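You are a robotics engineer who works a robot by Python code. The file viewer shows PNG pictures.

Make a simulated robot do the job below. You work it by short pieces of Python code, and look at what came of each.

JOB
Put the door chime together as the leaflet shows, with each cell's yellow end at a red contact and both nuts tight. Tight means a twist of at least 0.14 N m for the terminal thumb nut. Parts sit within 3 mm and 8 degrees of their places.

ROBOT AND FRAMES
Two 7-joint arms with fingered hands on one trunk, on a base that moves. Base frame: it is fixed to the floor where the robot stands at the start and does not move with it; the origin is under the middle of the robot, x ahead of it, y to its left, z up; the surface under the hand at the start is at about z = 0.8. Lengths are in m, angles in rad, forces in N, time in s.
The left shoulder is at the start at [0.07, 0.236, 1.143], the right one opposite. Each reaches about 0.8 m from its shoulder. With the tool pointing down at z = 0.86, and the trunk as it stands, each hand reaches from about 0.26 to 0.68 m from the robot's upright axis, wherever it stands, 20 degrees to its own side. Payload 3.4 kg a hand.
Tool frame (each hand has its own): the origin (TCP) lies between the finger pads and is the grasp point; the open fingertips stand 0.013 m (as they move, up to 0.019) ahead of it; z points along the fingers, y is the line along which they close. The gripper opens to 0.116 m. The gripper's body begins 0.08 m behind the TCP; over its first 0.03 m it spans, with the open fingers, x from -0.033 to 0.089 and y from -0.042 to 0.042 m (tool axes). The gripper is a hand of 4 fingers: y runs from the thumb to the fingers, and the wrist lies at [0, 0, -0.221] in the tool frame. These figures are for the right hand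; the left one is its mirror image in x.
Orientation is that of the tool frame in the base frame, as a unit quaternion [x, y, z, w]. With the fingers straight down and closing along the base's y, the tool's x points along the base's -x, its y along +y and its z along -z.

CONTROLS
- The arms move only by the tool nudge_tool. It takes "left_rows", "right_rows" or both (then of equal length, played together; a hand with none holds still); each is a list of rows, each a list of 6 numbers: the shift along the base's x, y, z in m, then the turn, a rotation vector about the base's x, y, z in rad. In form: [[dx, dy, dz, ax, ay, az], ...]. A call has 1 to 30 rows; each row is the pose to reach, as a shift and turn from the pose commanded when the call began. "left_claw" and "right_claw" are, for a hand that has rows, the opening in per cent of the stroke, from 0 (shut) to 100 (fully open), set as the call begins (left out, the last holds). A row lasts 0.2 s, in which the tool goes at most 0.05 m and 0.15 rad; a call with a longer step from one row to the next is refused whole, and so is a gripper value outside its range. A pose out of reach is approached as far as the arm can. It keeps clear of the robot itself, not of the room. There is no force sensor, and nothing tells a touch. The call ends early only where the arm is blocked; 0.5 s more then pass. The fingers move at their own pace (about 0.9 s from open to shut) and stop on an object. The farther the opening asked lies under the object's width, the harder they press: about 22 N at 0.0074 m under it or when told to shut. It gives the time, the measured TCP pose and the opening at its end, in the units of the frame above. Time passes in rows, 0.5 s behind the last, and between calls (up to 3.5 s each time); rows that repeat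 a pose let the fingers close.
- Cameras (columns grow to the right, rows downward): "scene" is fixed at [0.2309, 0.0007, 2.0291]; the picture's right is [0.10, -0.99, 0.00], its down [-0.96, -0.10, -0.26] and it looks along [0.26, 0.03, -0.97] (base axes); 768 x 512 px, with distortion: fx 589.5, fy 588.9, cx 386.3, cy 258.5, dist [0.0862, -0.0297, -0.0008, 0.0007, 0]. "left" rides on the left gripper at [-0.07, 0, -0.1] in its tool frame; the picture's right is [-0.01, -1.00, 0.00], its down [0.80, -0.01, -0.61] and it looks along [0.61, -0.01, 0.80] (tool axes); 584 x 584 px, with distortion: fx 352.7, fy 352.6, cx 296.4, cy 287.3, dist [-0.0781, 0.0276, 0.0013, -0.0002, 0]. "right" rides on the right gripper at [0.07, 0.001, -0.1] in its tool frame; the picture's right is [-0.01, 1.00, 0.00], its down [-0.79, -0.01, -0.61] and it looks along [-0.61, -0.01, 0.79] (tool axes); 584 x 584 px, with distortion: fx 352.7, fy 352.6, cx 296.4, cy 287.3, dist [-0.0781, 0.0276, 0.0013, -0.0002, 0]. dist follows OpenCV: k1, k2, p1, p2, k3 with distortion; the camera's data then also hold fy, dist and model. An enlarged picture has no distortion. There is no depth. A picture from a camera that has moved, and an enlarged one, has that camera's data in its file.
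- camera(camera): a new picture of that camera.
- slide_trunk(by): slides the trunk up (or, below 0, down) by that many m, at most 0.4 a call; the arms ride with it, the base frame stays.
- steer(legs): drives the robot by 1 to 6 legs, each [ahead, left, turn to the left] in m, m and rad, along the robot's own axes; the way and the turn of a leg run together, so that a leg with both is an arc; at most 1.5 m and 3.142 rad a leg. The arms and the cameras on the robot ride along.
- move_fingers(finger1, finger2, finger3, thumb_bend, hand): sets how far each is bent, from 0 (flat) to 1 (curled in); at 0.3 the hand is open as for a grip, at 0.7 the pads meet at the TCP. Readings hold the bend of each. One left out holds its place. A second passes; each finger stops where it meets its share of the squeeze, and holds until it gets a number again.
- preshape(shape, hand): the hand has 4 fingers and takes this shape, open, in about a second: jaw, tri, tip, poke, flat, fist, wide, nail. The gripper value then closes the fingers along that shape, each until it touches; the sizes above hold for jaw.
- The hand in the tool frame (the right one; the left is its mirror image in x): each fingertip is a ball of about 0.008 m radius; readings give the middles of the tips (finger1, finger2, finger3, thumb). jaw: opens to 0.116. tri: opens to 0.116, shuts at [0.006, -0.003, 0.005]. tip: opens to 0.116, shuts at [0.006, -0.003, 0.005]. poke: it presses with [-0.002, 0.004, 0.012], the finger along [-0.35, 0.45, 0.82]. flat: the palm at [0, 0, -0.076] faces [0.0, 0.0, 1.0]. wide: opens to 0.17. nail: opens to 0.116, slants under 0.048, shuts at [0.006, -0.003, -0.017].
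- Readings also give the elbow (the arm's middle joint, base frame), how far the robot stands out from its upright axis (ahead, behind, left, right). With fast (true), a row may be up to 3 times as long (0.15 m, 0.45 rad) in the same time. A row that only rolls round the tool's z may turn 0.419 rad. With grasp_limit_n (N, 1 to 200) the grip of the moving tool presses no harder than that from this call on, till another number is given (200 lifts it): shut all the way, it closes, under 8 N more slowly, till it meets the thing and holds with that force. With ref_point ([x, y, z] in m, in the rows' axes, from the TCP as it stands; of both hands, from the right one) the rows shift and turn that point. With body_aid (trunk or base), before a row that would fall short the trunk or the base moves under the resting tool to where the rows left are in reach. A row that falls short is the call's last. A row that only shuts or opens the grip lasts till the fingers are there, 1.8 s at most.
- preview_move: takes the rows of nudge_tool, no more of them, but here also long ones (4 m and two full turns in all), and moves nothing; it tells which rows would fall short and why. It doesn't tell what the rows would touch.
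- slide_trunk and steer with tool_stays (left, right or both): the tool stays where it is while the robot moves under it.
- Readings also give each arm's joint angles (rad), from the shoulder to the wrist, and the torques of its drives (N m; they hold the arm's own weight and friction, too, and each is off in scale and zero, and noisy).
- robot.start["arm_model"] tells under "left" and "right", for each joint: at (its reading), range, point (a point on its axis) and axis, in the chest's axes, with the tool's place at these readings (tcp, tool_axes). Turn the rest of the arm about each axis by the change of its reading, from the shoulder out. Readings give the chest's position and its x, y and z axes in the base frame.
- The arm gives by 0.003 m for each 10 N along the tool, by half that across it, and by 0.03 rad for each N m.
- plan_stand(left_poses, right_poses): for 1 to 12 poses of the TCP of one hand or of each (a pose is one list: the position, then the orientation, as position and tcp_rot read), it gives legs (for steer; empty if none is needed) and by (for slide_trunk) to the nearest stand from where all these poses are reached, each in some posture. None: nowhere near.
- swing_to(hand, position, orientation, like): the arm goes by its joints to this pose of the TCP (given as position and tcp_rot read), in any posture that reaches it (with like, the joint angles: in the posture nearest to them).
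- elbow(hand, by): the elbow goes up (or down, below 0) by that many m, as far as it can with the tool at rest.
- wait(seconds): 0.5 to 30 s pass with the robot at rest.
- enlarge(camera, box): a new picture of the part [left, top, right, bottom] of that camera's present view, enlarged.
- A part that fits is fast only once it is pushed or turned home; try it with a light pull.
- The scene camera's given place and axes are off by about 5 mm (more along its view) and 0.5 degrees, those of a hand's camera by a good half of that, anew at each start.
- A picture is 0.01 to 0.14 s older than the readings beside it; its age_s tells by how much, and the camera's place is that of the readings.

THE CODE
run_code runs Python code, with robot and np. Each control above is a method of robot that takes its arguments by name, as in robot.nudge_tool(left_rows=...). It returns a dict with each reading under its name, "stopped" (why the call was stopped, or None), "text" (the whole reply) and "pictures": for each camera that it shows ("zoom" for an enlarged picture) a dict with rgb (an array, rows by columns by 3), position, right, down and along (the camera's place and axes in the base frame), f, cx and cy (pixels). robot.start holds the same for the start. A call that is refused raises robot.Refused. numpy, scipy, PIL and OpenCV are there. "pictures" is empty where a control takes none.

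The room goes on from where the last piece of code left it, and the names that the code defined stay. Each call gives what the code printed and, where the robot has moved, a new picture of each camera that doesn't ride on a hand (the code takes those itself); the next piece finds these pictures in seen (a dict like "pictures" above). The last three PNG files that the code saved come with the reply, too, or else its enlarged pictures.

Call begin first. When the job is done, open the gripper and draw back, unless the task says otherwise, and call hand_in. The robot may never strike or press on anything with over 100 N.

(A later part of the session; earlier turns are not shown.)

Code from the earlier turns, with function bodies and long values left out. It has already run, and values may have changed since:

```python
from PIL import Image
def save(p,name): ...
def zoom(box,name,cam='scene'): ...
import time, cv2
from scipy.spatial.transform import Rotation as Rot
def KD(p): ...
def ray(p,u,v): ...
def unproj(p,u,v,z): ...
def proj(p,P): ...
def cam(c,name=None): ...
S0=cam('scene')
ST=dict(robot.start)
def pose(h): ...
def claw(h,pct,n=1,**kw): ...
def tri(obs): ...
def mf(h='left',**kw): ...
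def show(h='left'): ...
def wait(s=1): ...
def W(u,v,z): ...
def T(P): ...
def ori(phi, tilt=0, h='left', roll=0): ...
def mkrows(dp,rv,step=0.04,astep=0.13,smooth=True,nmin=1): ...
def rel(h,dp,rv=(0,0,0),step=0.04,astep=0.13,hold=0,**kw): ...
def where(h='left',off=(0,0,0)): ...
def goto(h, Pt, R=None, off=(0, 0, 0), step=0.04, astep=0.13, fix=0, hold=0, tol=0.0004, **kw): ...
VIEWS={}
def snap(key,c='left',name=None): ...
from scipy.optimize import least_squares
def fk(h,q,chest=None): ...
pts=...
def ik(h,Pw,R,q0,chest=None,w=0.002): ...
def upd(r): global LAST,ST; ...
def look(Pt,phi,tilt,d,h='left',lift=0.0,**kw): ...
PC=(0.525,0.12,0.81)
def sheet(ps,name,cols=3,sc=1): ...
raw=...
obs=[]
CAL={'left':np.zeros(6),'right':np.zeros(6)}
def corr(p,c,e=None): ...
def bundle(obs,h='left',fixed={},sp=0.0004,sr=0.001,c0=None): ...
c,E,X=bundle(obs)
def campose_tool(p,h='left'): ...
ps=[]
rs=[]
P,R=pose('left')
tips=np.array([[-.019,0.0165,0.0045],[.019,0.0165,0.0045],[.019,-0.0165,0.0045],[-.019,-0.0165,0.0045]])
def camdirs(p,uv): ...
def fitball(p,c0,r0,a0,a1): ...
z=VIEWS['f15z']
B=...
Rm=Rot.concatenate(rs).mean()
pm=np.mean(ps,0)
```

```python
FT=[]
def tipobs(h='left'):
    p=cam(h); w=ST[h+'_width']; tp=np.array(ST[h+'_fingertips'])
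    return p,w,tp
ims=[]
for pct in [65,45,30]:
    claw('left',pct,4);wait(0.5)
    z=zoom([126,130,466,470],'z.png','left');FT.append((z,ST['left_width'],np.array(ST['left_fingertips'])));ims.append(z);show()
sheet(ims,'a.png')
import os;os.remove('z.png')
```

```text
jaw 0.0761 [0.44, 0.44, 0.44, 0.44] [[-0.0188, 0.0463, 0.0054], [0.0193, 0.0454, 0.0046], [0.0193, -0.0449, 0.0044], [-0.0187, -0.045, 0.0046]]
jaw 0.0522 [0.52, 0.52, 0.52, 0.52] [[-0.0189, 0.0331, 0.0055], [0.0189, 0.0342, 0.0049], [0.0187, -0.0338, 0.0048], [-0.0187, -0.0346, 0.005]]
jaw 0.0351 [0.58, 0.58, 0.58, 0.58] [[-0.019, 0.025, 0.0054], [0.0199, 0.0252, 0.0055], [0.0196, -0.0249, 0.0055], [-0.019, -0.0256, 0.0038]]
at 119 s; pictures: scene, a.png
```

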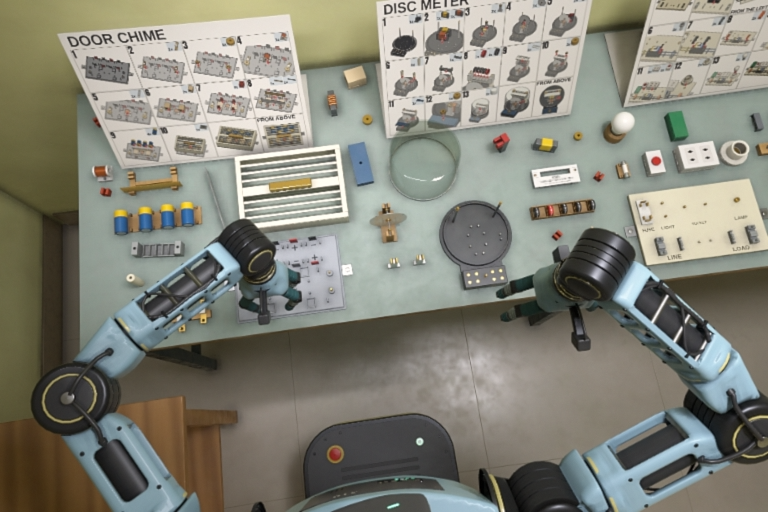

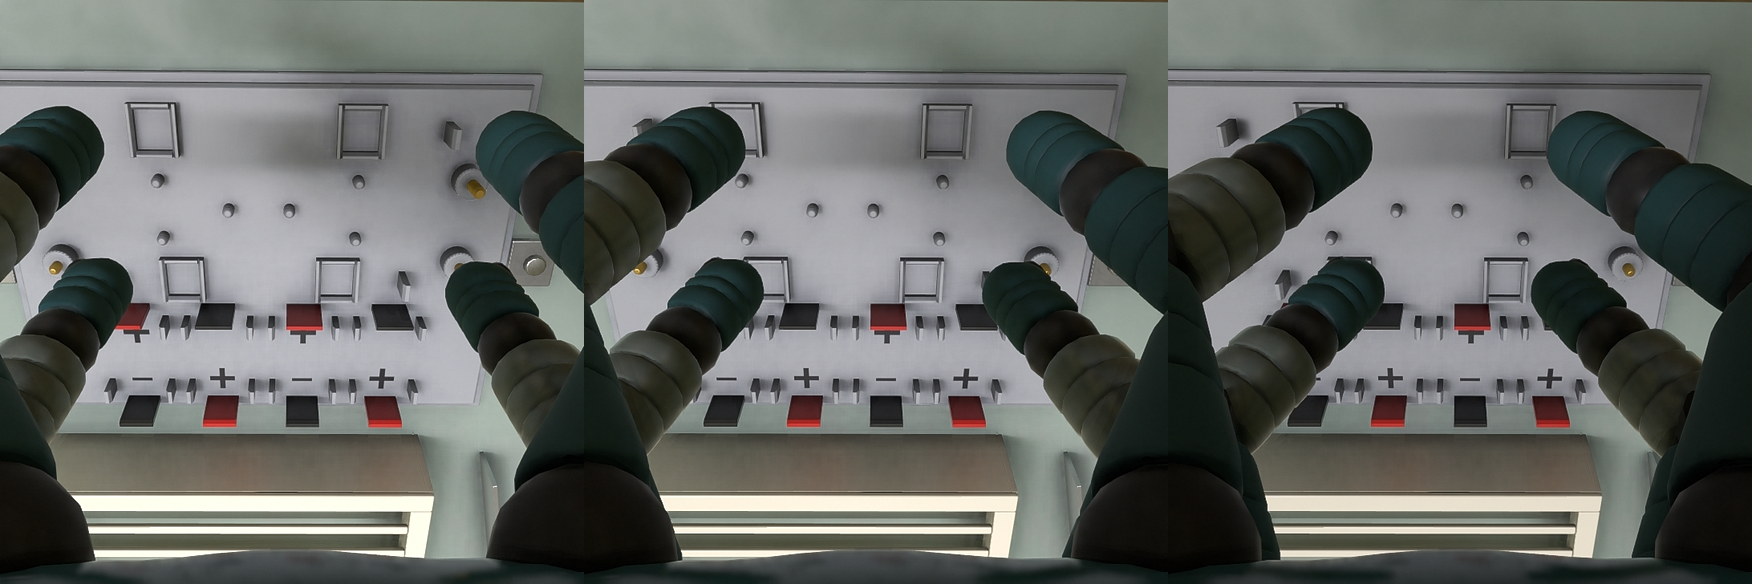

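```python
guess=[[(63,146),(517,150),(99,291),(479,294)],[(120,147),(464,150),(146,291),(432,294)],[(164,148),(419,151),(183,291),(397,293)]]
TO=[]
def fitball2(p,c0,r0,a0,a1,ang):
    from scipy.ndimage import map_coordinates,gaussian_filter
    g=gaussian_filter(p['rgb'].astype(float).sum(2),0.8);pts=[]
    for a in np.radians(np.linspace(a0,a1,40)):
        rr=np.arange(r0*0.8,r0*1.25,0.25);x=c0[0]+rr*np.cos(a);y=c0[1]-rr*np.sin(a)
        v=map_coordinates(g,[y,x],order=1);i=np.argmax(np.gradient(v));pts.append((x[i],y[i]))
    return camdirs(p,pts)
for (z,w,tp),g in zip(FT+[(VIEWS['f15z'],0.0173,np.array([[0,.0166,0],[0,.0163,0],[0,-.017,0],[0,-.0177,0]]))],guess+[[(117,151),(459,156),(145,447),(433,450)]]):
    half=(np.mean(abs(tp[:,1]))*2+(w/2+0.0077))/3
    for (c0,sx,sy) in zip(g,[-1,-1,1,1],[1,-1,1,-1]):
        r0=z['f']*0.008/(0.12 if sx<0 else 0.142)
        a0,a1=((-35,90) if sy>0 else (90,215)) if sx<0 else ((-35,70) if sy>0 else (110,215))
        TO.append((fitball2(z,c0,r0,a0,a1,0),np.array([sx*0.019,sy*half,0.0049])))
def tipres(c,r):
    pos=pm+Rm.apply(c[:3]);R=Rm*Rot.from_rotvec(c[3:]);out=[]
    for D,t in TO:
        q=R.inv().apply(t-pos);n=np.linalg.norm(q)
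        e=(np.arccos(D@q/n)-np.arcsin(r/n))*n
        out.append([np.median(e[:13]),np.median(e[13:27]),np.median(e[27:])])
    return np.array(out).ravel()
s=least_squares(lambda x:np.r_[tipres(x[:6],x[6])/0.0003,x[3:6]/0.004],np.r_[np.zeros(6),0.008],x_scale=0.001)
print(s.x,np.sqrt(np.diag(np.linalg.inv(s.jac.T@s.jac))),np.std(s.fun)*0.0003)
def bundle(obs,sp=0.0006,sr=0.0008,extra=None):
    keys=sorted({o[0] for o in obs}); names=sorted({o[1] for o in obs})
    X0=np.array([tri([(VIEWS[k],u,v) for k,n,u,v in obs if n==nm])[0] for nm in names]).reshape(-1,3)
    def un(x): return x[:6],x[7:7+6*len(keys)].reshape(-1,6),x[7+6*len(keys):].reshape(-1,3)
    def f(x):
        c,E,X=un(x);res=[];D=dict(zip(names,X))
        for k,e in zip(keys,E):
            p=corr(VIEWS[k],c,e);oo=[o for o in obs if o[0]==k]
            res.append(((proj(p,[D[o[1]] for o in oo])-np.array([o[2:] for o in oo]))/0.6).ravel())
        return np.r_[np.concatenate(res),(E[:,:3]/sp).ravel(),(E[:,3:]/sr).ravel(),c[:3]/0.004,c[3:]/0.005,tipres(c,x[6])/0.0006]
    s=least_squares(f,np.r_[np.zeros(6),0.008,np.zeros(6*len(keys)),X0.ravel()],x_scale=0.001)
    c,E,X=un(s.x); cov=np.linalg.inv(s.jac.T@s.jac)
    print('rms px',np.sqrt(np.mean(s.fun[:2*len(obs)]**2))*0.6,'c',c,s.x[6],'sd',np.sqrt(np.diag(cov))[:7])
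    return c,dict(zip(keys,E)),dict(zip(names,X))
c,E,X=bundle(obs)
for k in E: print(k,E[k])
for n in X: print(n,T(X[n]))
```

```text
[ 0.      0.0017 -0.0046 -0.0043  0.0022 -0.0023  0.0075] [0.0004 0.0005 0.0004 0.0036 0.0032 0.0019 0.0001] 0.00019223545048137046
rms px 0.5084345916928482 c [-0.0003  0.0025 -0.0045  0.0022  0.0051 -0.0032] 0.007563101470911727 sd [0.0002 0.0003 0.0008 0.0019 0.0015 0.0025 0.0001]
c0 [-0.0003  0.0008 -0.0008 -0.     -0.     -0.0001]
c1 [-0.0001 -0.0001 -0.0008  0.0001  0.      0.0001]
c2 [-0.0001 -0.0002  0.0002 -0.0002  0.0001  0.0002]
c3 [ 0.0003  0.0005 -0.0002  0.0005  0.      0.0001]
c4 [-0.0005  0.0002  0.0001  0.      0.0001  0.0006]
c5 [ 0.0009  0.0009  0.0011  0.0002 -0.0001 -0.0003]
c6 [ 0.0001  0.0002 -0.0003  0.0002 -0.0001 -0.0002]
c7 [-0.0004 -0.0014  0.0004 -0.0004  0.      0.0005]
c8 [ 0.0001 -0.0009  0.0003 -0.0003  0.0001 -0.0006]
BL [0.6095 0.2213 0.8006]
BR [ 0.6112 -0.0071  0.8   ]
FL [0.4416 0.2208 0.8005]
FR [ 0.4427 -0.0082  0.7999]
P1 [0.5886 0.1676 0.8076]
P2 [0.5613 0.1273 0.8078]
P3 [0.5891 0.0871 0.8073]
P4 [0.562  0.0469 0.807 ]
TL [0.5257 0.2336 0.8022]
TR [ 0.5265 -0.02    0.8029]
blb [0.5109 0.1487 0.8085]
blf [0.4845 0.1488 0.8093]
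brb [0.5112 0.065  0.809 ]
brf [0.485  0.0647 0.8094]
cl [0.4979 0.1199 0.8089]
cr [0.498  0.094  0.8092]
at 119 s; pictures: none, as the robot has not moved
```

```python
CAL['left']=c.copy()
O=np.mean([X[k] for k in('BL','BR','FL','FR')],0);O[2]=0
XW={k:v.copy() for k,v in X.items()}
TH=np.radians(13.63);Rt=Rot.from_euler('z',TH)
def W(u,v,z): return Rt.apply([u,v,z])+O
def T(P): return Rt.inv().apply(np.array(P)-O)
def Tv(P): return Rt.inv().apply(P)
def Wv(*a): return Rt.apply(np.array(a,float).ravel())
def where(h='left',off=(0,0,0)):
    p,R=pose(h); xt=Tv(R.apply([1 if h=='left' else -1,0,0])); y=Tv(R.apply([0,1,0]))
    print(h,'pt',T(p+R.apply(off)),'phi %.1f tilt %.1f roll %.1f'%(np.degrees(np.arctan2(xt[1],xt[0])),np.degrees(np.arcsin(xt[2])),np.degrees(np.arcsin(y[2]))),'q',ST[h+'_joint angles'],'w',ST[h+'_width'])
def look(Pt,phi,tilt,d,h='left',lift=0.0,zmin=0.87,**kw):
    a=np.array([0.61,0,0.8])+lift*np.array([-0.8,0,0.61])
    off=np.array([-0.07,0,-0.1])+a*d
    if h=='right': off[0]*=-1
    R=ori(phi,tilt,h); tcp=np.array(Pt)-Tv(R.apply(off))
    assert tcp[2]>zmin,tcp
    return goto(h,tcp,R,**kw)
for n in XW: print(n,T(XW[n]))
def toT(p):
    q=dict(p);q['position']=T(p['position'])
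    for k in('right','down','along'): q[k]=Tv(p[k])
    return q
def view(c='left',box=None):
    # picture with calibrated camera data in the plate frame
    p=robot.camera(camera=c)['pictures'][c] if box is None else robot.enlarge(camera=c,box=[int(round(b)) for b in box])['pictures']['zoom']
    if c in CAL: p=corr(p,CAL[c])
    p=toT(p);p['ST']=dict(ST);return p
def zat(P,size,c='left'):
    p=view(c);uv=proj(p,P)[0];d=(np.array(P)-p['position'])@p['along'];r=max(size/2/d*p['f'],30)
    H,Wd=p['rgb'].shape[:2];rx=r*Wd/H
    r=min(r,H/2-1);rx=min(rx,Wd/2-1)
    u=np.clip(uv[0],rx,Wd-1-rx);v=np.clip(uv[1],r,H-1-r)
    return view(c,[u-rx,v-r,u+rx,v+r])
def grid(p,step=50):
    im=p['rgb'].copy() if isinstance(p,dict) else p.copy()
    for x in range(0,im.shape[1],step):
        cv2.line(im,(x,0),(x,6),(255,255,0),1)
        if x%100==0: cv2.putText(im,str(x),(x+2,16),0,0.35,(255,255,0),1)
    for y in range(step,im.shape[0],step):
        cv2.line(im,(0,y),(6,y),(255,255,0),1)
        if y%100==0: cv2.putText(im,str(y),(8,y+4),0,0.35,(255,255,0),1)
    return im
def ortho(p,C,size,n=584,ex=(0,-1,0),ey=(-1,0,0),g=0.005):
    # picture of the plane through C; columns along ex, rows along ey; ticks in mm from C
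    s=(np.arange(n)-n/2)*size/n;A,B=np.meshgrid(s,s)
    P=np.array(C)+A[...,None]*np.array(ex)+B[...,None]*np.array(ey)
    uv=proj(p,P.reshape(-1,3)).reshape(n,n,2).astype(np.float32)
    im=cv2.remap(p['rgb'],uv[...,0],uv[...,1],cv2.INTER_CUBIC)
    m=int(size/2/g)
    for i in range(-m,m+1):
        for j in range(-m,m+1):
            x=int(round(n/2+i*g*n/size));y=int(round(n/2+j*g*n/size))
            cv2.drawMarker(im,(x,y),(0,255,255) if (i or j) else (255,0,255),cv2.MARKER_CROSS,5 if (i or j) else 13,1)
    return im
upd(robot.preshape(shape='jaw',hand='left'))
look((-0.03,0.075,0.81),-90,10,0.19,lift=0.1,zmin=0.865);wait(0.5);where()
A1=zat((-0.028,0.095,0.815),0.085);A2=zat((0.045,0.05,0.815),0.085);A3=zat((-0.03,0.03,0.815),0.09)
sheet([grid(A1),grid(A2),grid(A3)],'a.png')
```

```text
BL [0.084  0.1141 0.8006]
BR [ 0.0842 -0.1143  0.8   ]
FL [-0.084   0.1146  0.8005]
FR [-0.0842 -0.1144  0.7999]
P1 [0.0627 0.0605 0.8076]
P2 [0.0352 0.0204 0.8078]
P3 [ 0.0627 -0.02    0.8073]
P4 [ 0.0354 -0.06    0.807 ]
TL [0.0002 0.1269 0.8022]
TR [-0.0004 -0.1267  0.8029]
blb [-0.0151  0.042   0.8085]
blf [-0.0415  0.0423  0.8093]
brb [-0.0153 -0.0417  0.809 ]
brf [-0.0415 -0.0418  0.8094]
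cl [-0.0282  0.0133  0.8089]
cr [-0.0283 -0.0126  0.8092]
left pt [-0.0312  0.1173  0.8676] phi -90.0 tilt 9.8 roll 0.0 q [1.607, 0.986, -1.789, 1.653, 1.714, -1.278, -2.508] w 0.1156
at 124 s; pictures: scene, a.png
```

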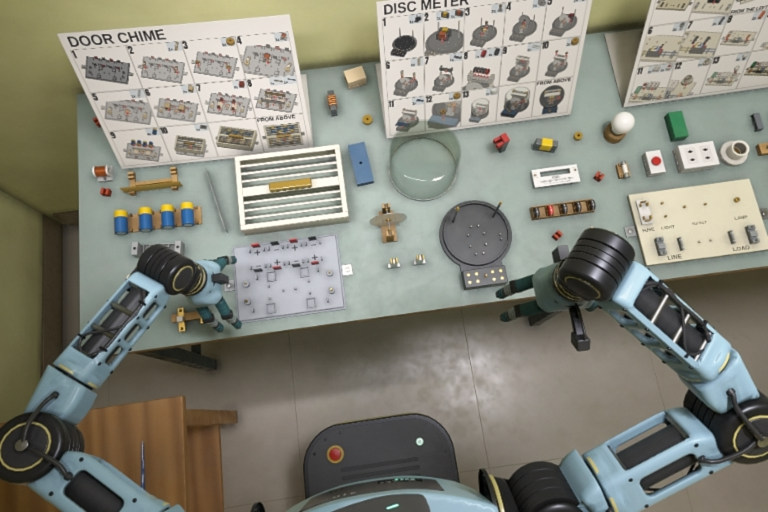

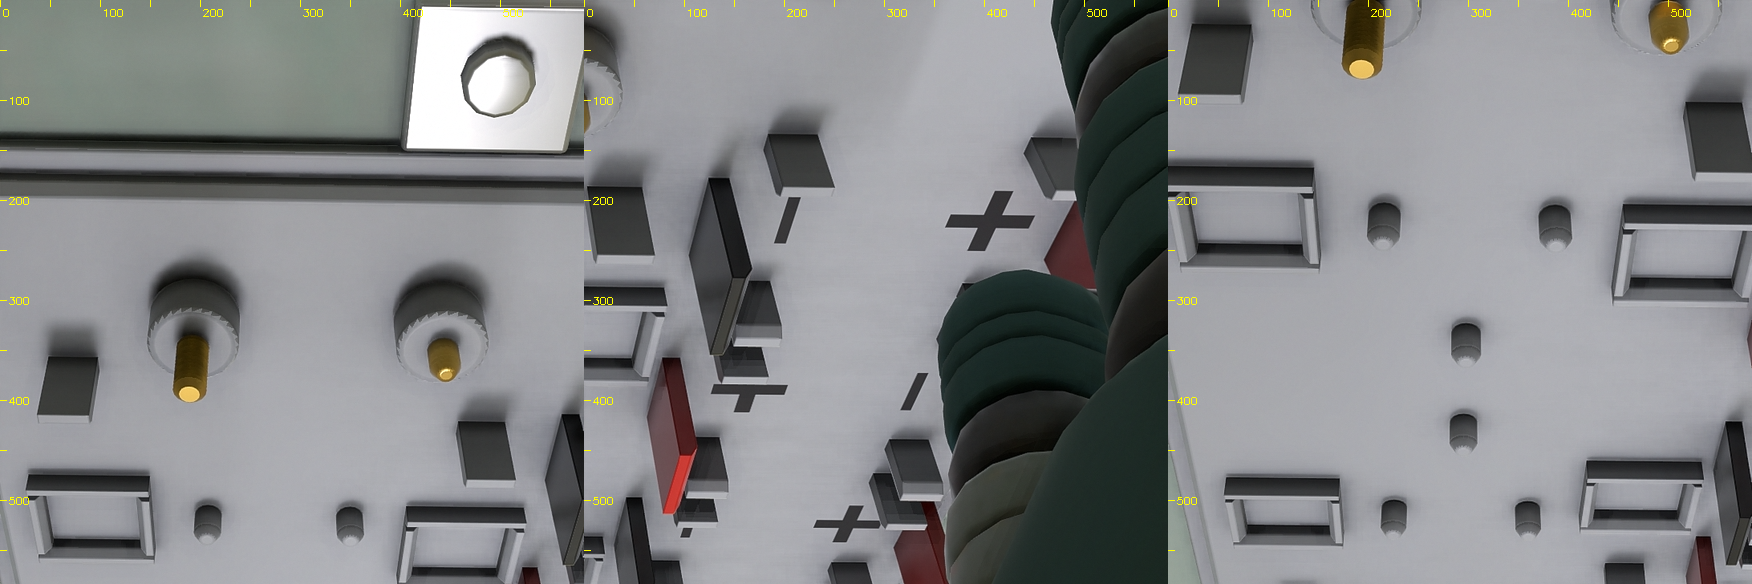

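```python
rel('left',(0,0,0.03))
look((-0.025,0.065,0.81),0,-5,0.19,lift=0.1,zmin=0.865);wait(0.5);where()
B1=zat((-0.028,0.085,0.815),0.085);B2=zat((0.05,0.05,0.815),0.1);B3=zat((-0.03,0.035,0.815),0.1)
sheet([grid(B1),grid(B2),grid(B3)],'a.png')
```

```text
left pt [-0.0495  0.0631  0.8751] phi -0.3 tilt -5.0 roll -0.0 q [1.717, 0.764, -1.902, 1.669, 1.719, -1.386, -0.71] w 0.1156
at 129 s; pictures: scene, a.png
```

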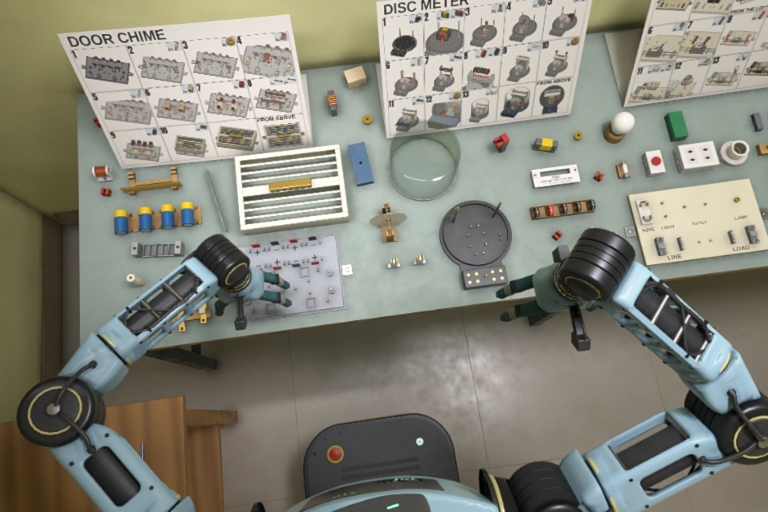

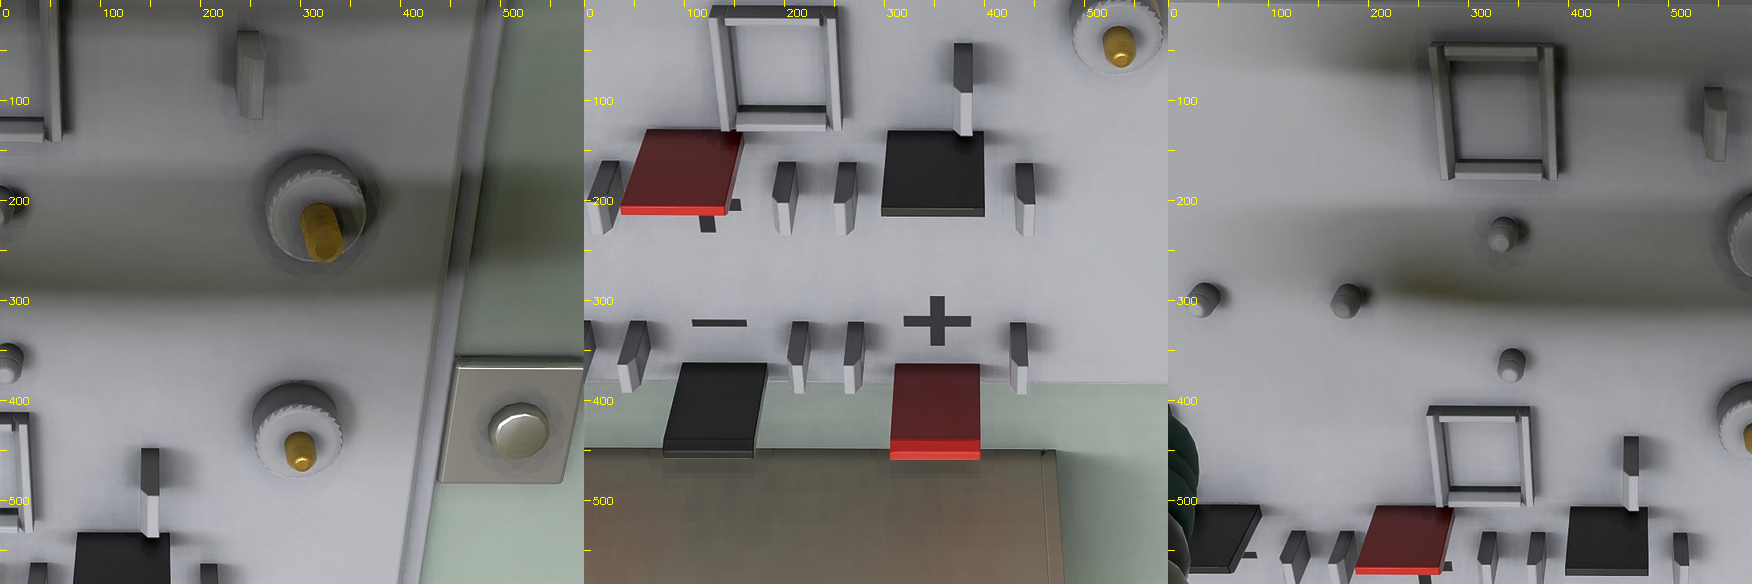

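```python
F={'P1':[(A2,990-584,221),(B2,937.5-584,321)],
'studtip':[(A1,189,394),(B1,324,248)],'pintip':[(A1,446,375),(B1,301,464)],
'studbase':[(A1,193,345),(B1,317,218)],'pinbase':[(A1,442,347),(B1,299,443)],
'blf tip':[(A3,1383.5-1168,242),(B3,1501-1168,241)],'blb tip':[(A3,1556-1168,244),(B3,1511-1168,372)],'cl tip':[(A3,1466-1168,358),(B3,1344-1168,308)],'cr tip':[(A3,1463-1168,446),(B3,1199-1168,308)],
'frame front-left sock, rear-left foot':[(A1,150,476),(B3,1557-1168,170)],
'blk contact foot front-left':[(A2,710-584,178),(B2,984-584,131)],
'blk contact top front-left':[(A2,733-584,277),(B2,984-584,208)],
'blk contact top rear-left':[(A2,751-584,271),(B2,984-584,216)],
'guide foot FL':[(A2,770-584,134),(B2,1032-584,163)],
'guide top':[(A2,834-584,187),(B2,1035-584,235)],
'stop foot':[(A1,460,421),(B2,972-584,43)],
'stop top':[(A1,515,480),(B2,972-584,134)],
}
for k,o in F.items(): print(k,*tri(o))
print('frames z=.806')
for uv in [(1433,42),(1555,43),(1430,406),(1531,407)]: print(unproj(B3,uv[0]-1168,uv[1],0.806))
for uv in [(27,474),(150,476),(407,506),(524,508)]: print(unproj(A1,uv[0],uv[1],0.806))
print('contacts');
for uv in [(887,131),(984,131),(647,129),(745,130),(895,363),(980,364),(683,362),(768,363),(1016,163),(1032,163),(840,162),(857,162),(780,162),(796,162),(1011,322),(1027,322),(849,322),(864,322),(954,43),(972,43)]: print(uv,unproj(B2,uv[0]-584,uv[1],0.806))
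```

```text
P1 [0.0612 0.0604 0.8108] [0.0005, 0.0005]
studtip [-0.0423  0.0877  0.8291] [0.0005, 0.0005]
pintip [-0.0047  0.0877  0.8242] [0.0005, 0.0005]
studbase [-0.0421  0.0879  0.8184] [0.0005, 0.0005]
pinbase [-0.0047  0.088   0.8182] [0.0006, 0.0006]
blf tip [-0.0412  0.0424  0.8164] [0.0003, 0.0003]
blb tip [-0.0158  0.0427  0.8164] [0.0002, 0.0002]
cl tip [-0.0285  0.0141  0.8162] [0.0003, 0.0003]
cr tip [-0.0284 -0.0112  0.8164] [0.0004, 0.0004]
frame front-left sock, rear-left foot [-0.0515  0.0518  0.8103] [0.0002, 0.0002]
blk contact foot front-left [0.0184 0.0682 0.8108] [0.0004, 0.0004]
blk contact top front-left [0.0185 0.068  0.8302] [0.0005, 0.0005]
blk contact top rear-left [0.0211 0.0681 0.8291] [0.0005, 0.0005]
guide foot FL [0.0252 0.0764 0.8106] [0.0004, 0.0004]
guide top [0.0316 0.0766 0.8214] [0.0004, 0.0004]
stop foot [0.0015 0.0661 0.8105] [0.0004, 0.0004]
stop top [0.009  0.0661 0.8244] [0.0004, 0.0004]
frames z=.806
[-0.071   0.0319  0.806 ]
[-0.071   0.0517  0.806 ]
[-0.0019  0.0248  0.806 ]
[-0.0018  0.0448  0.806 ]
[-0.0745  0.0477  0.806 ]
[-0.0522  0.0476  0.806 ]
[-0.0049  0.0406  0.806 ]
[0.017  0.0405 0.806 ]
contacts
(887, 131) [0.0226 0.0518 0.806 ]
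(984, 131) [0.0225 0.0682 0.806 ]
(647, 129) [0.0225 0.0113 0.806 ]
(745, 130) [0.0226 0.0279 0.806 ]
(895, 363) [0.0778 0.052  0.806 ]
(980, 364) [0.078  0.0683 0.806 ]
(683, 362) [0.0778 0.0115 0.806 ]
(768, 363) [0.0779 0.0277 0.806 ]
(1016, 163) [0.0293 0.0738 0.806 ]
(1032, 163) [0.0293 0.0766 0.806 ]
(840, 162) [0.0293 0.0436 0.806 ]
(857, 162) [0.0293 0.0465 0.806 ]
(780, 162) [0.0294 0.0333 0.806 ]
(796, 162) [0.0294 0.036  0.806 ]
(1011, 322) [0.0669 0.0739 0.806 ]
(1027, 322) [0.0669 0.0769 0.806 ]
(849, 322) [0.0671 0.0436 0.806 ]
(864, 322) [0.067  0.0464 0.806 ]
(954, 43) [0.0049 0.0631 0.806 ]
(972, 43) [0.0048 0.066  0.806 ]
at 129 s; pictures: none, as the robot has not moved
```

```python
Z0=0.8076
PM={'P1':(0.0627,0.06,Z0),'P2':(0.0353,0.02,Z0),'P3':(0.0627,-0.02,Z0),'P4':(0.0353,-0.06,Z0),
'blf':(-0.0413,0.042,Z0+.006),'blb':(-0.0153,0.042,Z0+.006),'brf':(-0.0413,-0.042,Z0+.006),'brb':(-0.0153,-0.042,Z0+.006),'cl':(-0.0283,0.013,Z0+.006),'cr':(-0.0283,-0.013,Z0+.006)}
def shift(p,e): return corr(p,np.zeros(6),e)
def reg(o,sr=0.002,sp=0.002,quiet=False):
    # o: (view,u,v,name or point); gives the pose error e of the views, all taken from one pose
    def f(e): return np.r_[np.concatenate([(proj(shift(p,e),PM[n] if isinstance(n,str) else n)[0]-(u,v))/p['f']*0.16/0.00015 for p,u,v,n in o]),e[:3]/sp,e[3:]/sr]
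    s=least_squares(f,np.zeros(6),x_scale=0.001)
    if not quiet: print('reg',s.x,'res mm',(s.fun[:-6]*0.15).round(2))
    return s.x
nm={'P1':'P1','blf tip':'blf','blb tip':'blb','cl tip':'cl','cr tip':'cr'}
eA=reg([F[k][0]+(n,) for k,n in nm.items()]+[(A2,846-584,524,'P3'),(A2,745-584,391,'P2')])
eB=reg([F[k][1]+(n,) for k,n in nm.items()])
for k,o in F.items(): print(k,*tri([(shift(o[0][0],eA),)+o[0][1:],(shift(o[1][0],eB),)+o[1][1:]]))
b3=shift(B3,eB);b2=shift(B2,eB);a1=shift(A1,eA)
for uv in [(1433,42),(1555,43),(1430,406),(1531,407),(1706,87),(1722,87)]: print(unproj(b3,uv[0]-1168,uv[1],Z0))
for uv in [(27,474),(150,476),(407,506),(524,508),(49,357),(99,357)]: print(unproj(a1,uv[0],uv[1],Z0))
for uv in [(887,131),(984,131),(895,363),(980,364),(1016,163),(857,162),(1011,322),(954,43)]: print(uv,unproj(b2,uv[0]-584,uv[1],Z0))
for k,(u,v) in pts.items(): print(k,T(unproj(S0,u,v,0.81)))
rel('left',(0,0,0.02))
look((-0.045,0.215,0.81),0,-5,0.2,lift=0.1,zmin=0.865);wait(0.5);where()
B1=zat((-0.055,0.22,0.815),0.11);B2=zat((0.025,0.2,0.81),0.08);B3=view()
sheet([grid(B1),grid(B2),grid(B3)],'a.png')
```

```text
reg [ 0.0004  0.002  -0.0002  0.0002  0.0009  0.0014] res mm [-0.17  0.16 -0.03 -0.08 -0.05 -0.01 -0.06  0.12 -0.05  0.15  0.03 -0.11  0.36 -0.27]
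reg [-0.0013 -0.0001 -0.0003 -0.0007  0.0019 -0.0007] res mm [ 0.02 -0.25  0.21  0.02 -0.04  0.19 -0.    0.07 -0.19 -0.09]
P1 [0.0631 0.06   0.8075] [0.0002, 0.0002]
studtip [-0.0423  0.0877  0.8265] [0.0002, 0.0002]
pintip [-0.0041  0.0878  0.8213] [0.0002, 0.0002]
studbase [-0.0422  0.088   0.8156] [0.0003, 0.0003]
pinbase [-0.0041  0.0881  0.8152] [0.0003, 0.0003]
blf tip [-0.0413  0.0417  0.8135] [0.0, 0.0]
blb tip [-0.0153  0.042   0.8135] [0.0001, 0.0001]
cl tip [-0.0282  0.0129  0.8133] [0.0, 0.0]
cr tip [-0.0282 -0.0128  0.8135] [0.0001, 0.0001]
frame front-left sock, rear-left foot [-0.0517  0.0513  0.8074] [0.0001, 0.0001]
blk contact foot front-left [0.0195 0.068  0.8077] [0.0001, 0.0001]
blk contact top front-left [0.0195 0.0678 0.8274] [0.0002, 0.0002]
blk contact top rear-left [0.0222 0.0678 0.8262] [0.0002, 0.0002]
guide foot FL [0.0264 0.0762 0.8074] [0.0001, 0.0001]
guide top [0.0329 0.0765 0.8184] [0.0001, 0.0001]
stop foot [0.0022 0.0658 0.8074] [0.0001, 0.0001]
stop top [0.0098 0.0659 0.8215] [0.0001, 0.0001]
[-0.0728  0.0321  0.8076]
[-0.0728  0.0517  0.8076]
[-0.0045  0.0251  0.8076]
[-0.0044  0.0448  0.8076]
[-0.0661  0.0763  0.8076]
[-0.0661  0.0789  0.8076]
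[-0.0736  0.0515  0.8076]
[-0.0516  0.0515  0.8076]
[-0.0048  0.0447  0.8076]
[0.0168 0.0446 0.8076]
[-0.0665  0.0787  0.8076]
[-0.0584  0.0788  0.8076]
(887, 131) [0.0197 0.0517 0.8076]
(984, 131) [0.0196 0.068  0.8076]
(895, 363) [0.0742 0.0519 0.8076]
(980, 364) [0.0743 0.068  0.8076]
(1016, 163) [0.0263 0.0735 0.8076]
(857, 162) [0.0263 0.0465 0.8076]
(1011, 322) [0.0634 0.0736 0.8076]
(954, 43) [0.0022 0.0629 0.8076]
Traceback (most recent call last):
  File "code26", line 19, in <module>
    for k,(u,v) in pts.items(): print(k,T(unproj(S0,u,v,0.81)))
                   ^^^^^^^^^
AttributeError: 'numpy.ndarray' object has no attribute 'items'. Did you mean: 'item'?
at 129 s; pictures: none, as the robot has not moved
```

```python
PM.update({'studL':(-0.0423,0.088,0.8265),'pinL':(-0.0043,0.088,0.8214),'studR':(-0.0423,-0.088,0.8265),'pinR':(-0.0043,-0.088,0.8214)})
PTS=dict(coil=(102,173),red1=(106,192),red2=(98,121),red3=(599,176),red4=(557,235),box1=(355,77),box2=(592,239),nutA=(367,119),nutB=(623,251),nutc=(577,136),nutd=(587,265),nute=(607,262),plunger=(202,278),link1=(181,319),link2=(203,311),steel=(216,200),brass=(151,187),cover=(291,187),cell1=(121,222),cell4=(186,214),spacer=(136,282),cplate=(289,278))
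for k,(u,v) in PTS.items(): print(k,T(unproj(S0,u,v,0.81)))
rel('left',(0,0,0.02))
look((-0.045,0.21,0.81),0,-5,0.2,lift=0.1,zmin=0.865);wait(0.5);where()
B1=zat((-0.055,0.21,0.815),0.11);B2=zat((0.025,0.195,0.81),0.08);B3=view()
sheet([grid(B1),grid(B2),grid(B3)],'a.png')
```

```text
coil [0.2973 0.3872 0.81  ]
red1 [0.2517 0.3799 0.81  ]
red2 [0.4236 0.3925 0.81  ]
red3 [ 0.1434 -0.69    0.81  ]
red4 [ 0.023  -0.5722  0.81  ]
box1 [ 0.4617 -0.1894  0.81  ]
box2 [ 0.004  -0.6433  0.81  ]
nutA [ 0.3527 -0.2032  0.81  ]
nutB [-0.031  -0.7011  0.81  ]
nutc [ 0.2443 -0.6632  0.81  ]
nutd [-0.0508 -0.6202  0.81  ]
nute [-0.0501 -0.6627  0.81  ]
plunger [0.0318 0.1885 0.81  ]
link1 [-0.0494  0.2355  0.81  ]
link2 [-0.039   0.1903  0.81  ]
steel [0.2028 0.1483 0.81  ]
brass [0.2511 0.2849 0.81  ]
cover [ 0.2116 -0.016   0.81  ]
cell1 [0.1787 0.3504 0.81  ]
cell4 [0.1789 0.214  0.81  ]
spacer [0.0418 0.3234 0.81  ]
cplate [0.0068 0.008  0.81  ]
left pt [-0.0771  0.2126  0.8848] phi 0.2 tilt -5.3 roll -0.3 q [1.751, 1.168, -1.908, 1.738, 1.655, -1.468, -1.016] w 0.1156
at 131 s; pictures: scene, a.png
```

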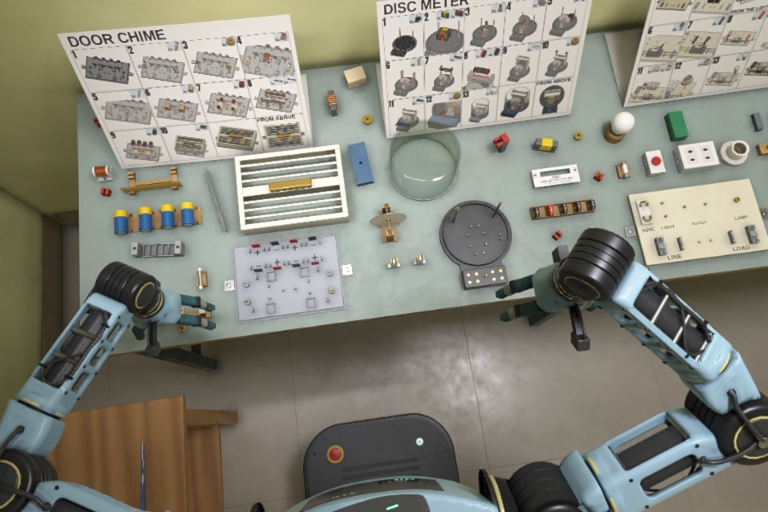

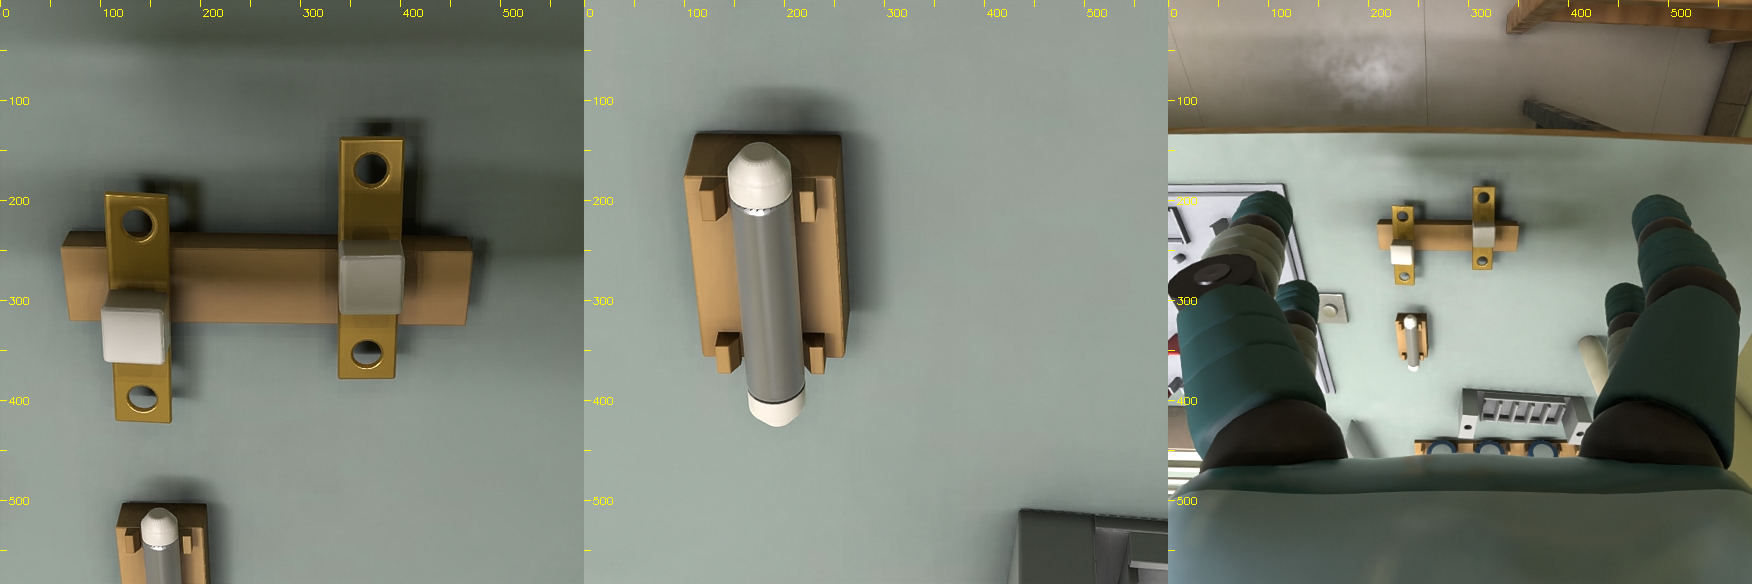

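```python
look((-0.02,0.2,0.81),-90,10,0.23,lift=0.1,zmin=0.865);wait(0.5);where()
A1=zat((-0.05,0.21,0.815),0.10);A2=zat((0.03,0.19,0.81),0.08);A3=zat((-0.02,0.07,0.81),0.13)
sheet([grid(A1),grid(A2),grid(A3)],'a.png')
```

```text
left pt [-0.0194  0.2654  0.8977] phi -90.0 tilt 10.3 roll 0.2 q [1.73, 1.141, -1.859, 1.368, 1.841, -1.41, -2.955] w 0.1156
at 135 s; pictures: scene, a.png
```

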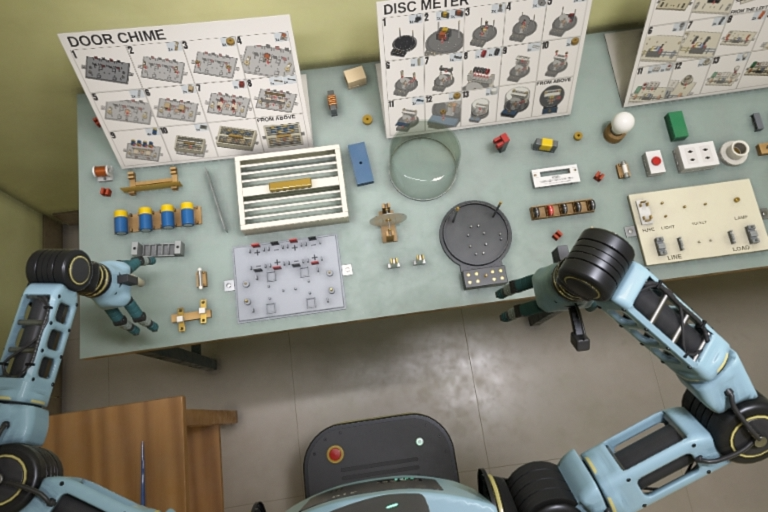

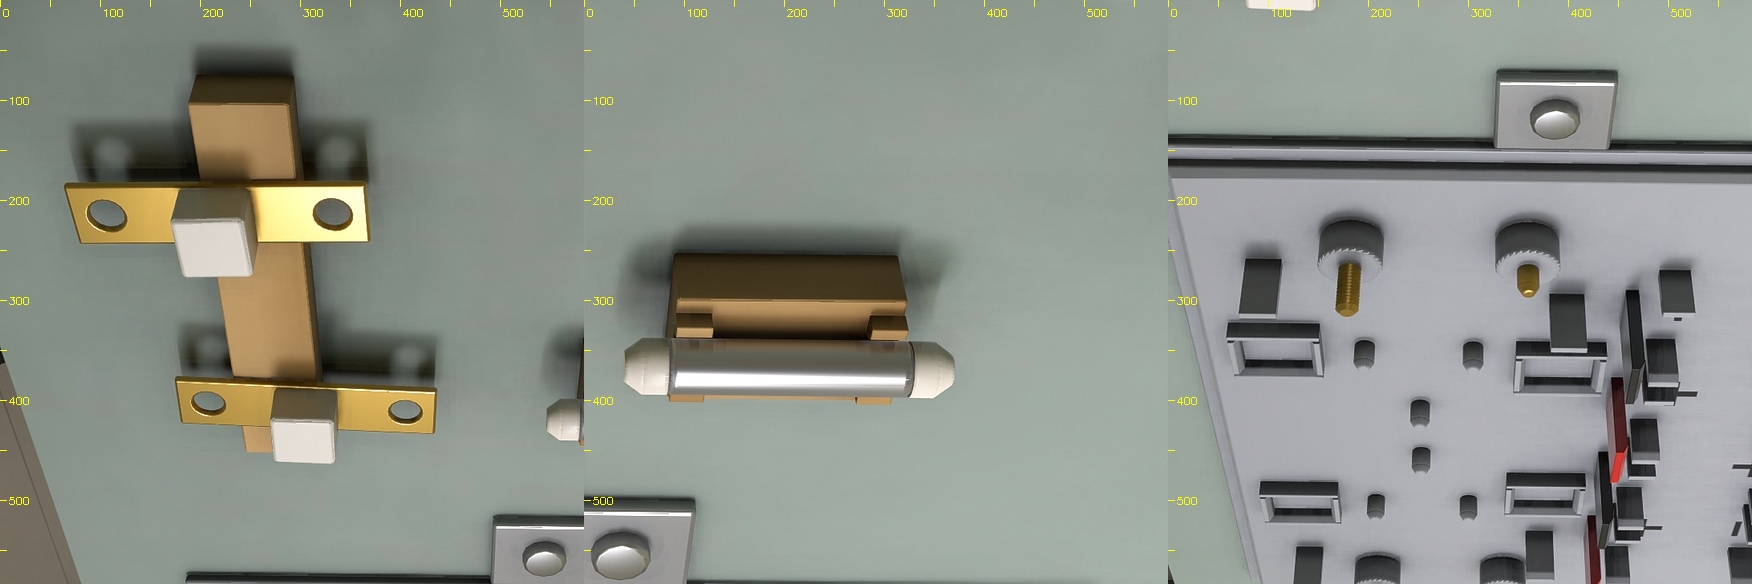

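```python
eA=reg([(A3,1346-1168,311,'studL'),(A3,1528-1168,293,'pinL'),(A3,1364-1168,365,'blf'),(A3,1473-1168,366,'blb'),(A3,1419-1168,422,'cl'),(A3,1420-1168,469,'cr'),(A3,1375-1168,514,'brf'),(A3,1468-1168,515,'brb')])
a1=shift(A1,eA);a2=shift(A2,eA)
F={'L1 front':[(a1,107,215),(B1,371,170)],'L1 rear':[(a1,333,214),(B1,367,353)],'L2 front':[(a1,208.5,403),(B1,138,224)],'L2 rear':[(a1,405.5,412),(B1,142.5,398)],
'L1 top':[(a1,212,248),(B1,371,285)],'L2 top':[(a1,303,442),(B1,133,336)],
'L1 corner FL':[(a1,66,185),(B1,403,141)],'L1 corner FR':[(a1,81,243),(B1,340,141)],'L1 corner BR':[(a1,370,240),(B1,338,378)],
'bar foot':[(a1,196,75),(B1,470,236)],'bar top':[(a1,189,104),(B1,472,250)],
'pl front':[(a2,624-584,373),(B2,759-584,154)],'pl rear':[(a2,955-584,368),(B2,777-584,418)],
'cradle foot':[(a2,674-584,254),(B2,840-584,135)],'cradle top':[(a2,677-584,299),(B2,841-584,180)]}
for k,o in F.items(): print(k,*tri(o))
for uv in [(171,222),(247,221),(180,276),(253,275)]: print(unproj(a1,*uv,0.819))
print(unproj(a1,87,215,0.81),unproj(a1,127,215,0.81))
print(unproj(B2,733-584,230,0.816),unproj(B2,793-584,230,0.816))
```

```text
reg [ 0.001   0.0011 -0.0004 -0.0012  0.0001  0.0005] res mm [ 0.08 -0.05 -0.05 -0.13 -0.05 -0.   -0.06  0.04  0.04  0.09  0.05 -0.02  0.03  0.05 -0.02  0.06]
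L1 front [-0.0792  0.2246  0.8112] [0.0007, 0.0007]
L1 rear [-0.0412  0.2255  0.8112] [0.0005, 0.0005]
L2 front [-0.0682  0.181   0.8118] [0.0005, 0.0005]
L2 rear [-0.0301  0.1791  0.8116] [0.0005, 0.0005]
L1 top [-0.0603  0.225   0.8202] [0.0006, 0.0006]
L2 top [-0.0492  0.1799  0.8208] [0.0004, 0.0004]
L1 corner FL [-0.0847  0.2303  0.811 ] [0.0009, 0.0009]
L1 corner FR [-0.0846  0.2188  0.8115] [0.0008, 0.0008]
L1 corner BR [-0.0352  0.2198  0.8108] [0.0006, 0.0006]
bar foot [-0.0628  0.2456  0.8017] [0.0004, 0.0004]
bar top [-0.0629  0.245   0.8092] [0.0004, 0.0004]
pl front [-0.0031  0.1813  0.8163] [0.0001, 0.0001]
pl rear [0.0441 0.1809 0.8146] [0.0007, 0.0007]
cradle foot [0.0043 0.1902 0.8016] [0.0005, 0.0005]
cradle top [0.004  0.1911 0.8119] [0.0005, 0.0005]
[-0.0669  0.2297  0.819 ]
[-0.0546  0.2301  0.819 ]
[-0.0672  0.2186  0.819 ]
[-0.0548  0.219   0.819 ]
[-0.0835  0.2241  0.81  ] [-0.0767  0.2243  0.81  ]
[0.0097 0.177  0.816 ] [0.0096 0.1848 0.816 ]
at 135 s; pictures: none, as the robot has not moved
```

```python
MOUNT={'left':(pm+Rm.apply(c[:3]),Rm*Rot.from_rotvec(c[3:]))}
def Rcam(p): return Rot.from_matrix(np.array([p['right'],p['down'],p['along']]).T)
def toolof(p,h='left'):
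    t,R=MOUNT[h];Rt_=Rcam(p)*R.inv();return p['position']-Rt_.apply(t),Rt_
def view(c='left',box=None):
    p=robot.camera(camera=c)['pictures'][c] if box is None else robot.enlarge(camera=c,box=[int(round(b)) for b in box])['pictures']['zoom']
    if c in CAL: p=corr(p,CAL[c])
    p=toT(p);p['ST']=dict(ST)
    if c in MOUNT:
        P,R=toolof(p,c); d=(T(ST[c+'_position'])-P)/2
        if np.linalg.norm(d)<0.003: p['position']=p['position']+d
    return p
NEAR=np.array([-0.019,0,0.0049]);FAR=np.array([0.019,0,0.0049])
def pinch(p,off=NEAR,h='left'):
    P,R=toolof(p,h);return P+R.apply(off)
def mark(im,p,P,col=(255,0,255),s=11):
    for uv in proj(p,P): cv2.drawMarker(im,(int(round(uv[0])),int(round(uv[1]))),col,cv2.MARKER_CROSS,s,1)
    return im
def mv(da,dl,dz,yaw=0,h='left',off=None,step=0.01,**kw):
    off=NEAR if off is None else off
    ref=pose(h)[1].apply(off)
    return rel(h,Wv(da,dl,dz),(0,0,np.radians(yaw)),step=step,ref_point=[float(x) for x in ref],**kw)
def fold(h='left',b=0.6):
    mf(h,finger1=b,thumb_bend=b,finger2=1,finger3=0.3);wait(2)
    mf(h,finger3=0.87);wait(2);show(h)
for k in ['L1 front','L1 rear','L2 front','L2 rear']: print(k,unproj(*F[k][0],0.8095))
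goto('left',(-0.05,0.18,0.90),ori(0,0),off=NEAR)
fold()
goto('left',(-0.0495,0.1775,0.835),ori(-2.8,0),off=NEAR,fix=1);wait(0.5);where(off=NEAR)
V=zat((-0.0495,0.178,0.82),0.075);print(pinch(V))
im=grid(V);mark(im,V,[pinch(V),[*pinch(V)[:2],0.8188]]);Image.fromarray(im).save('a.png')
```

```text
L1 front [-0.0803  0.2238  0.8095]
L1 rear [-0.0418  0.2247  0.8095]
L2 front [-0.0691  0.1792  0.8095]
L2 rear [-0.0305  0.1775  0.8095]
fingers 0.0304 [0.6, 0.99, 0.77, 0.6] [[-0.0186, 0.0236, 0.0054], [0.0188, -0.0197, -0.0423], [0.0193, 0.0034, -0.0042], [-0.0184, -0.022, 0.0052]]
left pt [-0.0483  0.1763  0.8346] phi -2.7 tilt 0.0 roll -0.1 q [1.663, 0.988, -1.943, 1.609, 1.607, -1.272, -1.009] w 0.0304
[-0.048   0.176   0.8344]
at 147 s; pictures: scene, a.png
```

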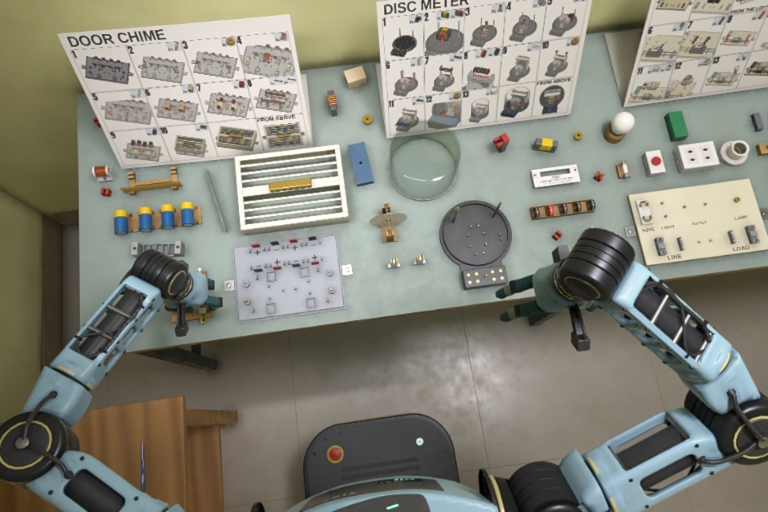

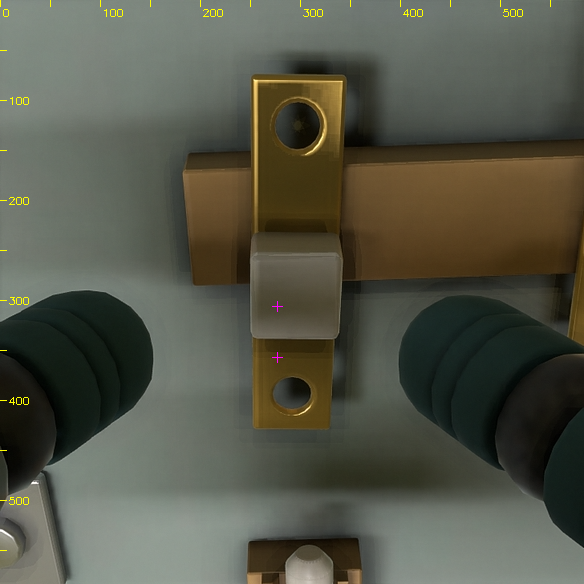

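```python
h1=unproj(V,298,125,0.8095);h2=unproj(V,293.5,394,0.8095);print(h1,h2,np.linalg.norm(h1-h2),np.degrees(np.arctan2(*(h2-h1)[1::-1])))
print(unproj(V,296,296,0.8188))
wait(2);show()
mf(finger3=0.9);wait(1);show()
tgt=(h1+h2)/2;d=tgt-pinch(V)
mv(d[0],d[1],0.8175-pinch(V)[2],step=0.005);wait(0.5)
V=zat((-0.0495,0.178,0.818),0.07);print(pinch(V));where(off=NEAR)
im=grid(V);mark(im,V,[pinch(V),[*pinch(V)[:2],0.8188]]);Image.fromarray(im).save('a.png')
```

```text
[-0.0685  0.1796  0.8095] [-0.0299  0.178   0.8095] 0.03866873869563241 -2.3203211701633526
[-0.0493  0.1787  0.8188]
fingers 0.0304 [0.6, 1.0, 0.83, 0.6] [[-0.0186, 0.0236, 0.0054], [0.019, -0.0187, -0.0441], [0.0188, 0.0108, -0.0145], [-0.0184, -0.022, 0.0052]]
fingers 0.0304 [0.6, 1.0, 0.85, 0.6] [[-0.0186, 0.0236, 0.0054], [0.0191, -0.0194, -0.0453], [0.0188, 0.0103, -0.0188], [-0.0184, -0.022, 0.0052]]
[-0.0494  0.1785  0.8182]
left pt [-0.0494  0.178   0.8183] phi -2.7 tilt 0.0 roll -0.1 q [1.628, 0.984, -1.948, 1.597, 1.59, -1.237, -1.012] w 0.0304
at 153 s; pictures: scene, a.png
```

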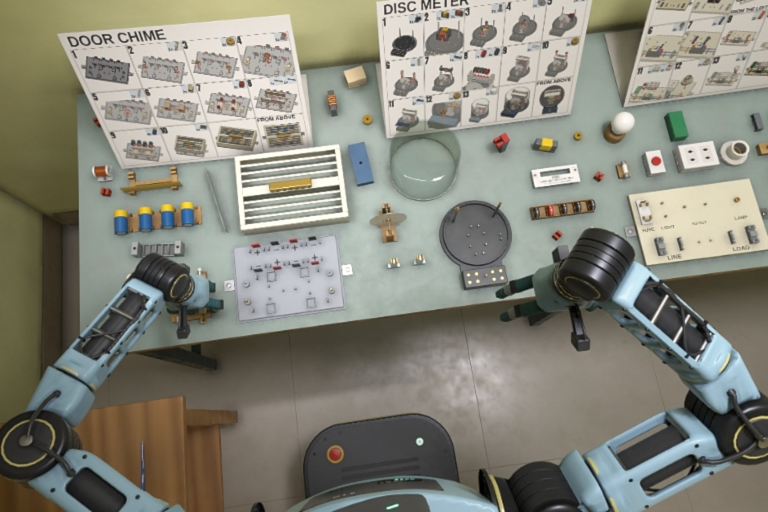

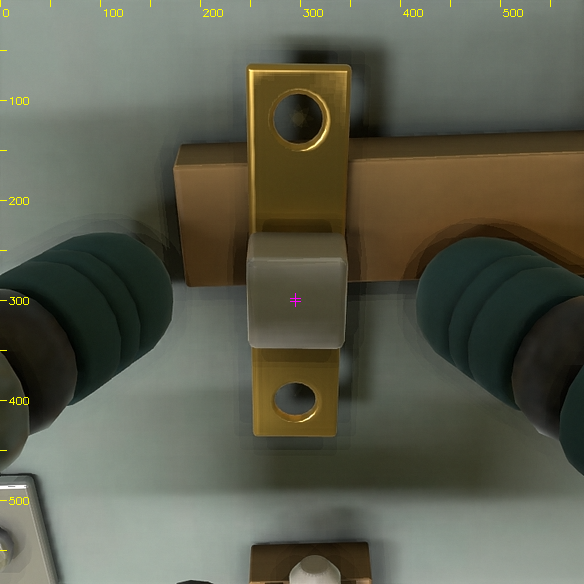

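```python
for z in (0.8095,0.811):
    h1=unproj(V,301,119,z);h2=unproj(V,296,402,z);print(h1,h2,np.linalg.norm(h1-h2))
for uv in [(249,259),(347,260),(248,348),(344,349)]: print(unproj(V,*uv,0.8195))
mv(0,0.0002,-0.0012)
mf(finger1=0.655,thumb_bend=0.655);show()
mf(finger1=0.72,thumb_bend=0.72);wait(1);show()
V=zat((-0.0495,0.178,0.818),0.07);print(pinch(V));im1=grid(V)
mv(0,0,0.012,step=0.004);wait(0.5);show()
V2=zat(pinch(V)+[0,0,0.012],0.07);
sheet([im1,grid(V2)],'a.png',2)
```

```text
[-0.0682  0.1799  0.8095] [-0.0293  0.1779  0.8095] 0.03901787575013769
[-0.0687  0.1799  0.811 ] [-0.0302  0.1779  0.811 ] 0.03852308003752307
[-0.0553  0.1732  0.8195]
[-0.0547  0.1848  0.8195]
[-0.0435  0.1723  0.8195]
[-0.0429  0.1844  0.8195]
fingers 0.0117 [0.65, 1.0, 0.85, 0.67] [[-0.0195, 0.0168, 0.005], [0.0191, -0.0194, -0.0453], [0.0188, 0.0103, -0.0188], [-0.019, -0.0108, 0.0042]]
fingers 0.0084 [0.64, 1.0, 0.85, 0.7] [[-0.0187, 0.0175, 0.0059], [0.0191, -0.0194, -0.0453], [0.0188, 0.0103, -0.0188], [-0.0198, -0.0069, 0.0049]]
[-0.0491  0.1794  0.8185]
fingers 0.0084 [0.64, 1.0, 0.85, 0.7] [[-0.0187, 0.0175, 0.0059], [0.0191, -0.0194, -0.0453], [0.0188, 0.0103, -0.0188], [-0.0198, -0.0069, 0.0049]]
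at 158 s; pictures: scene, a.png
```

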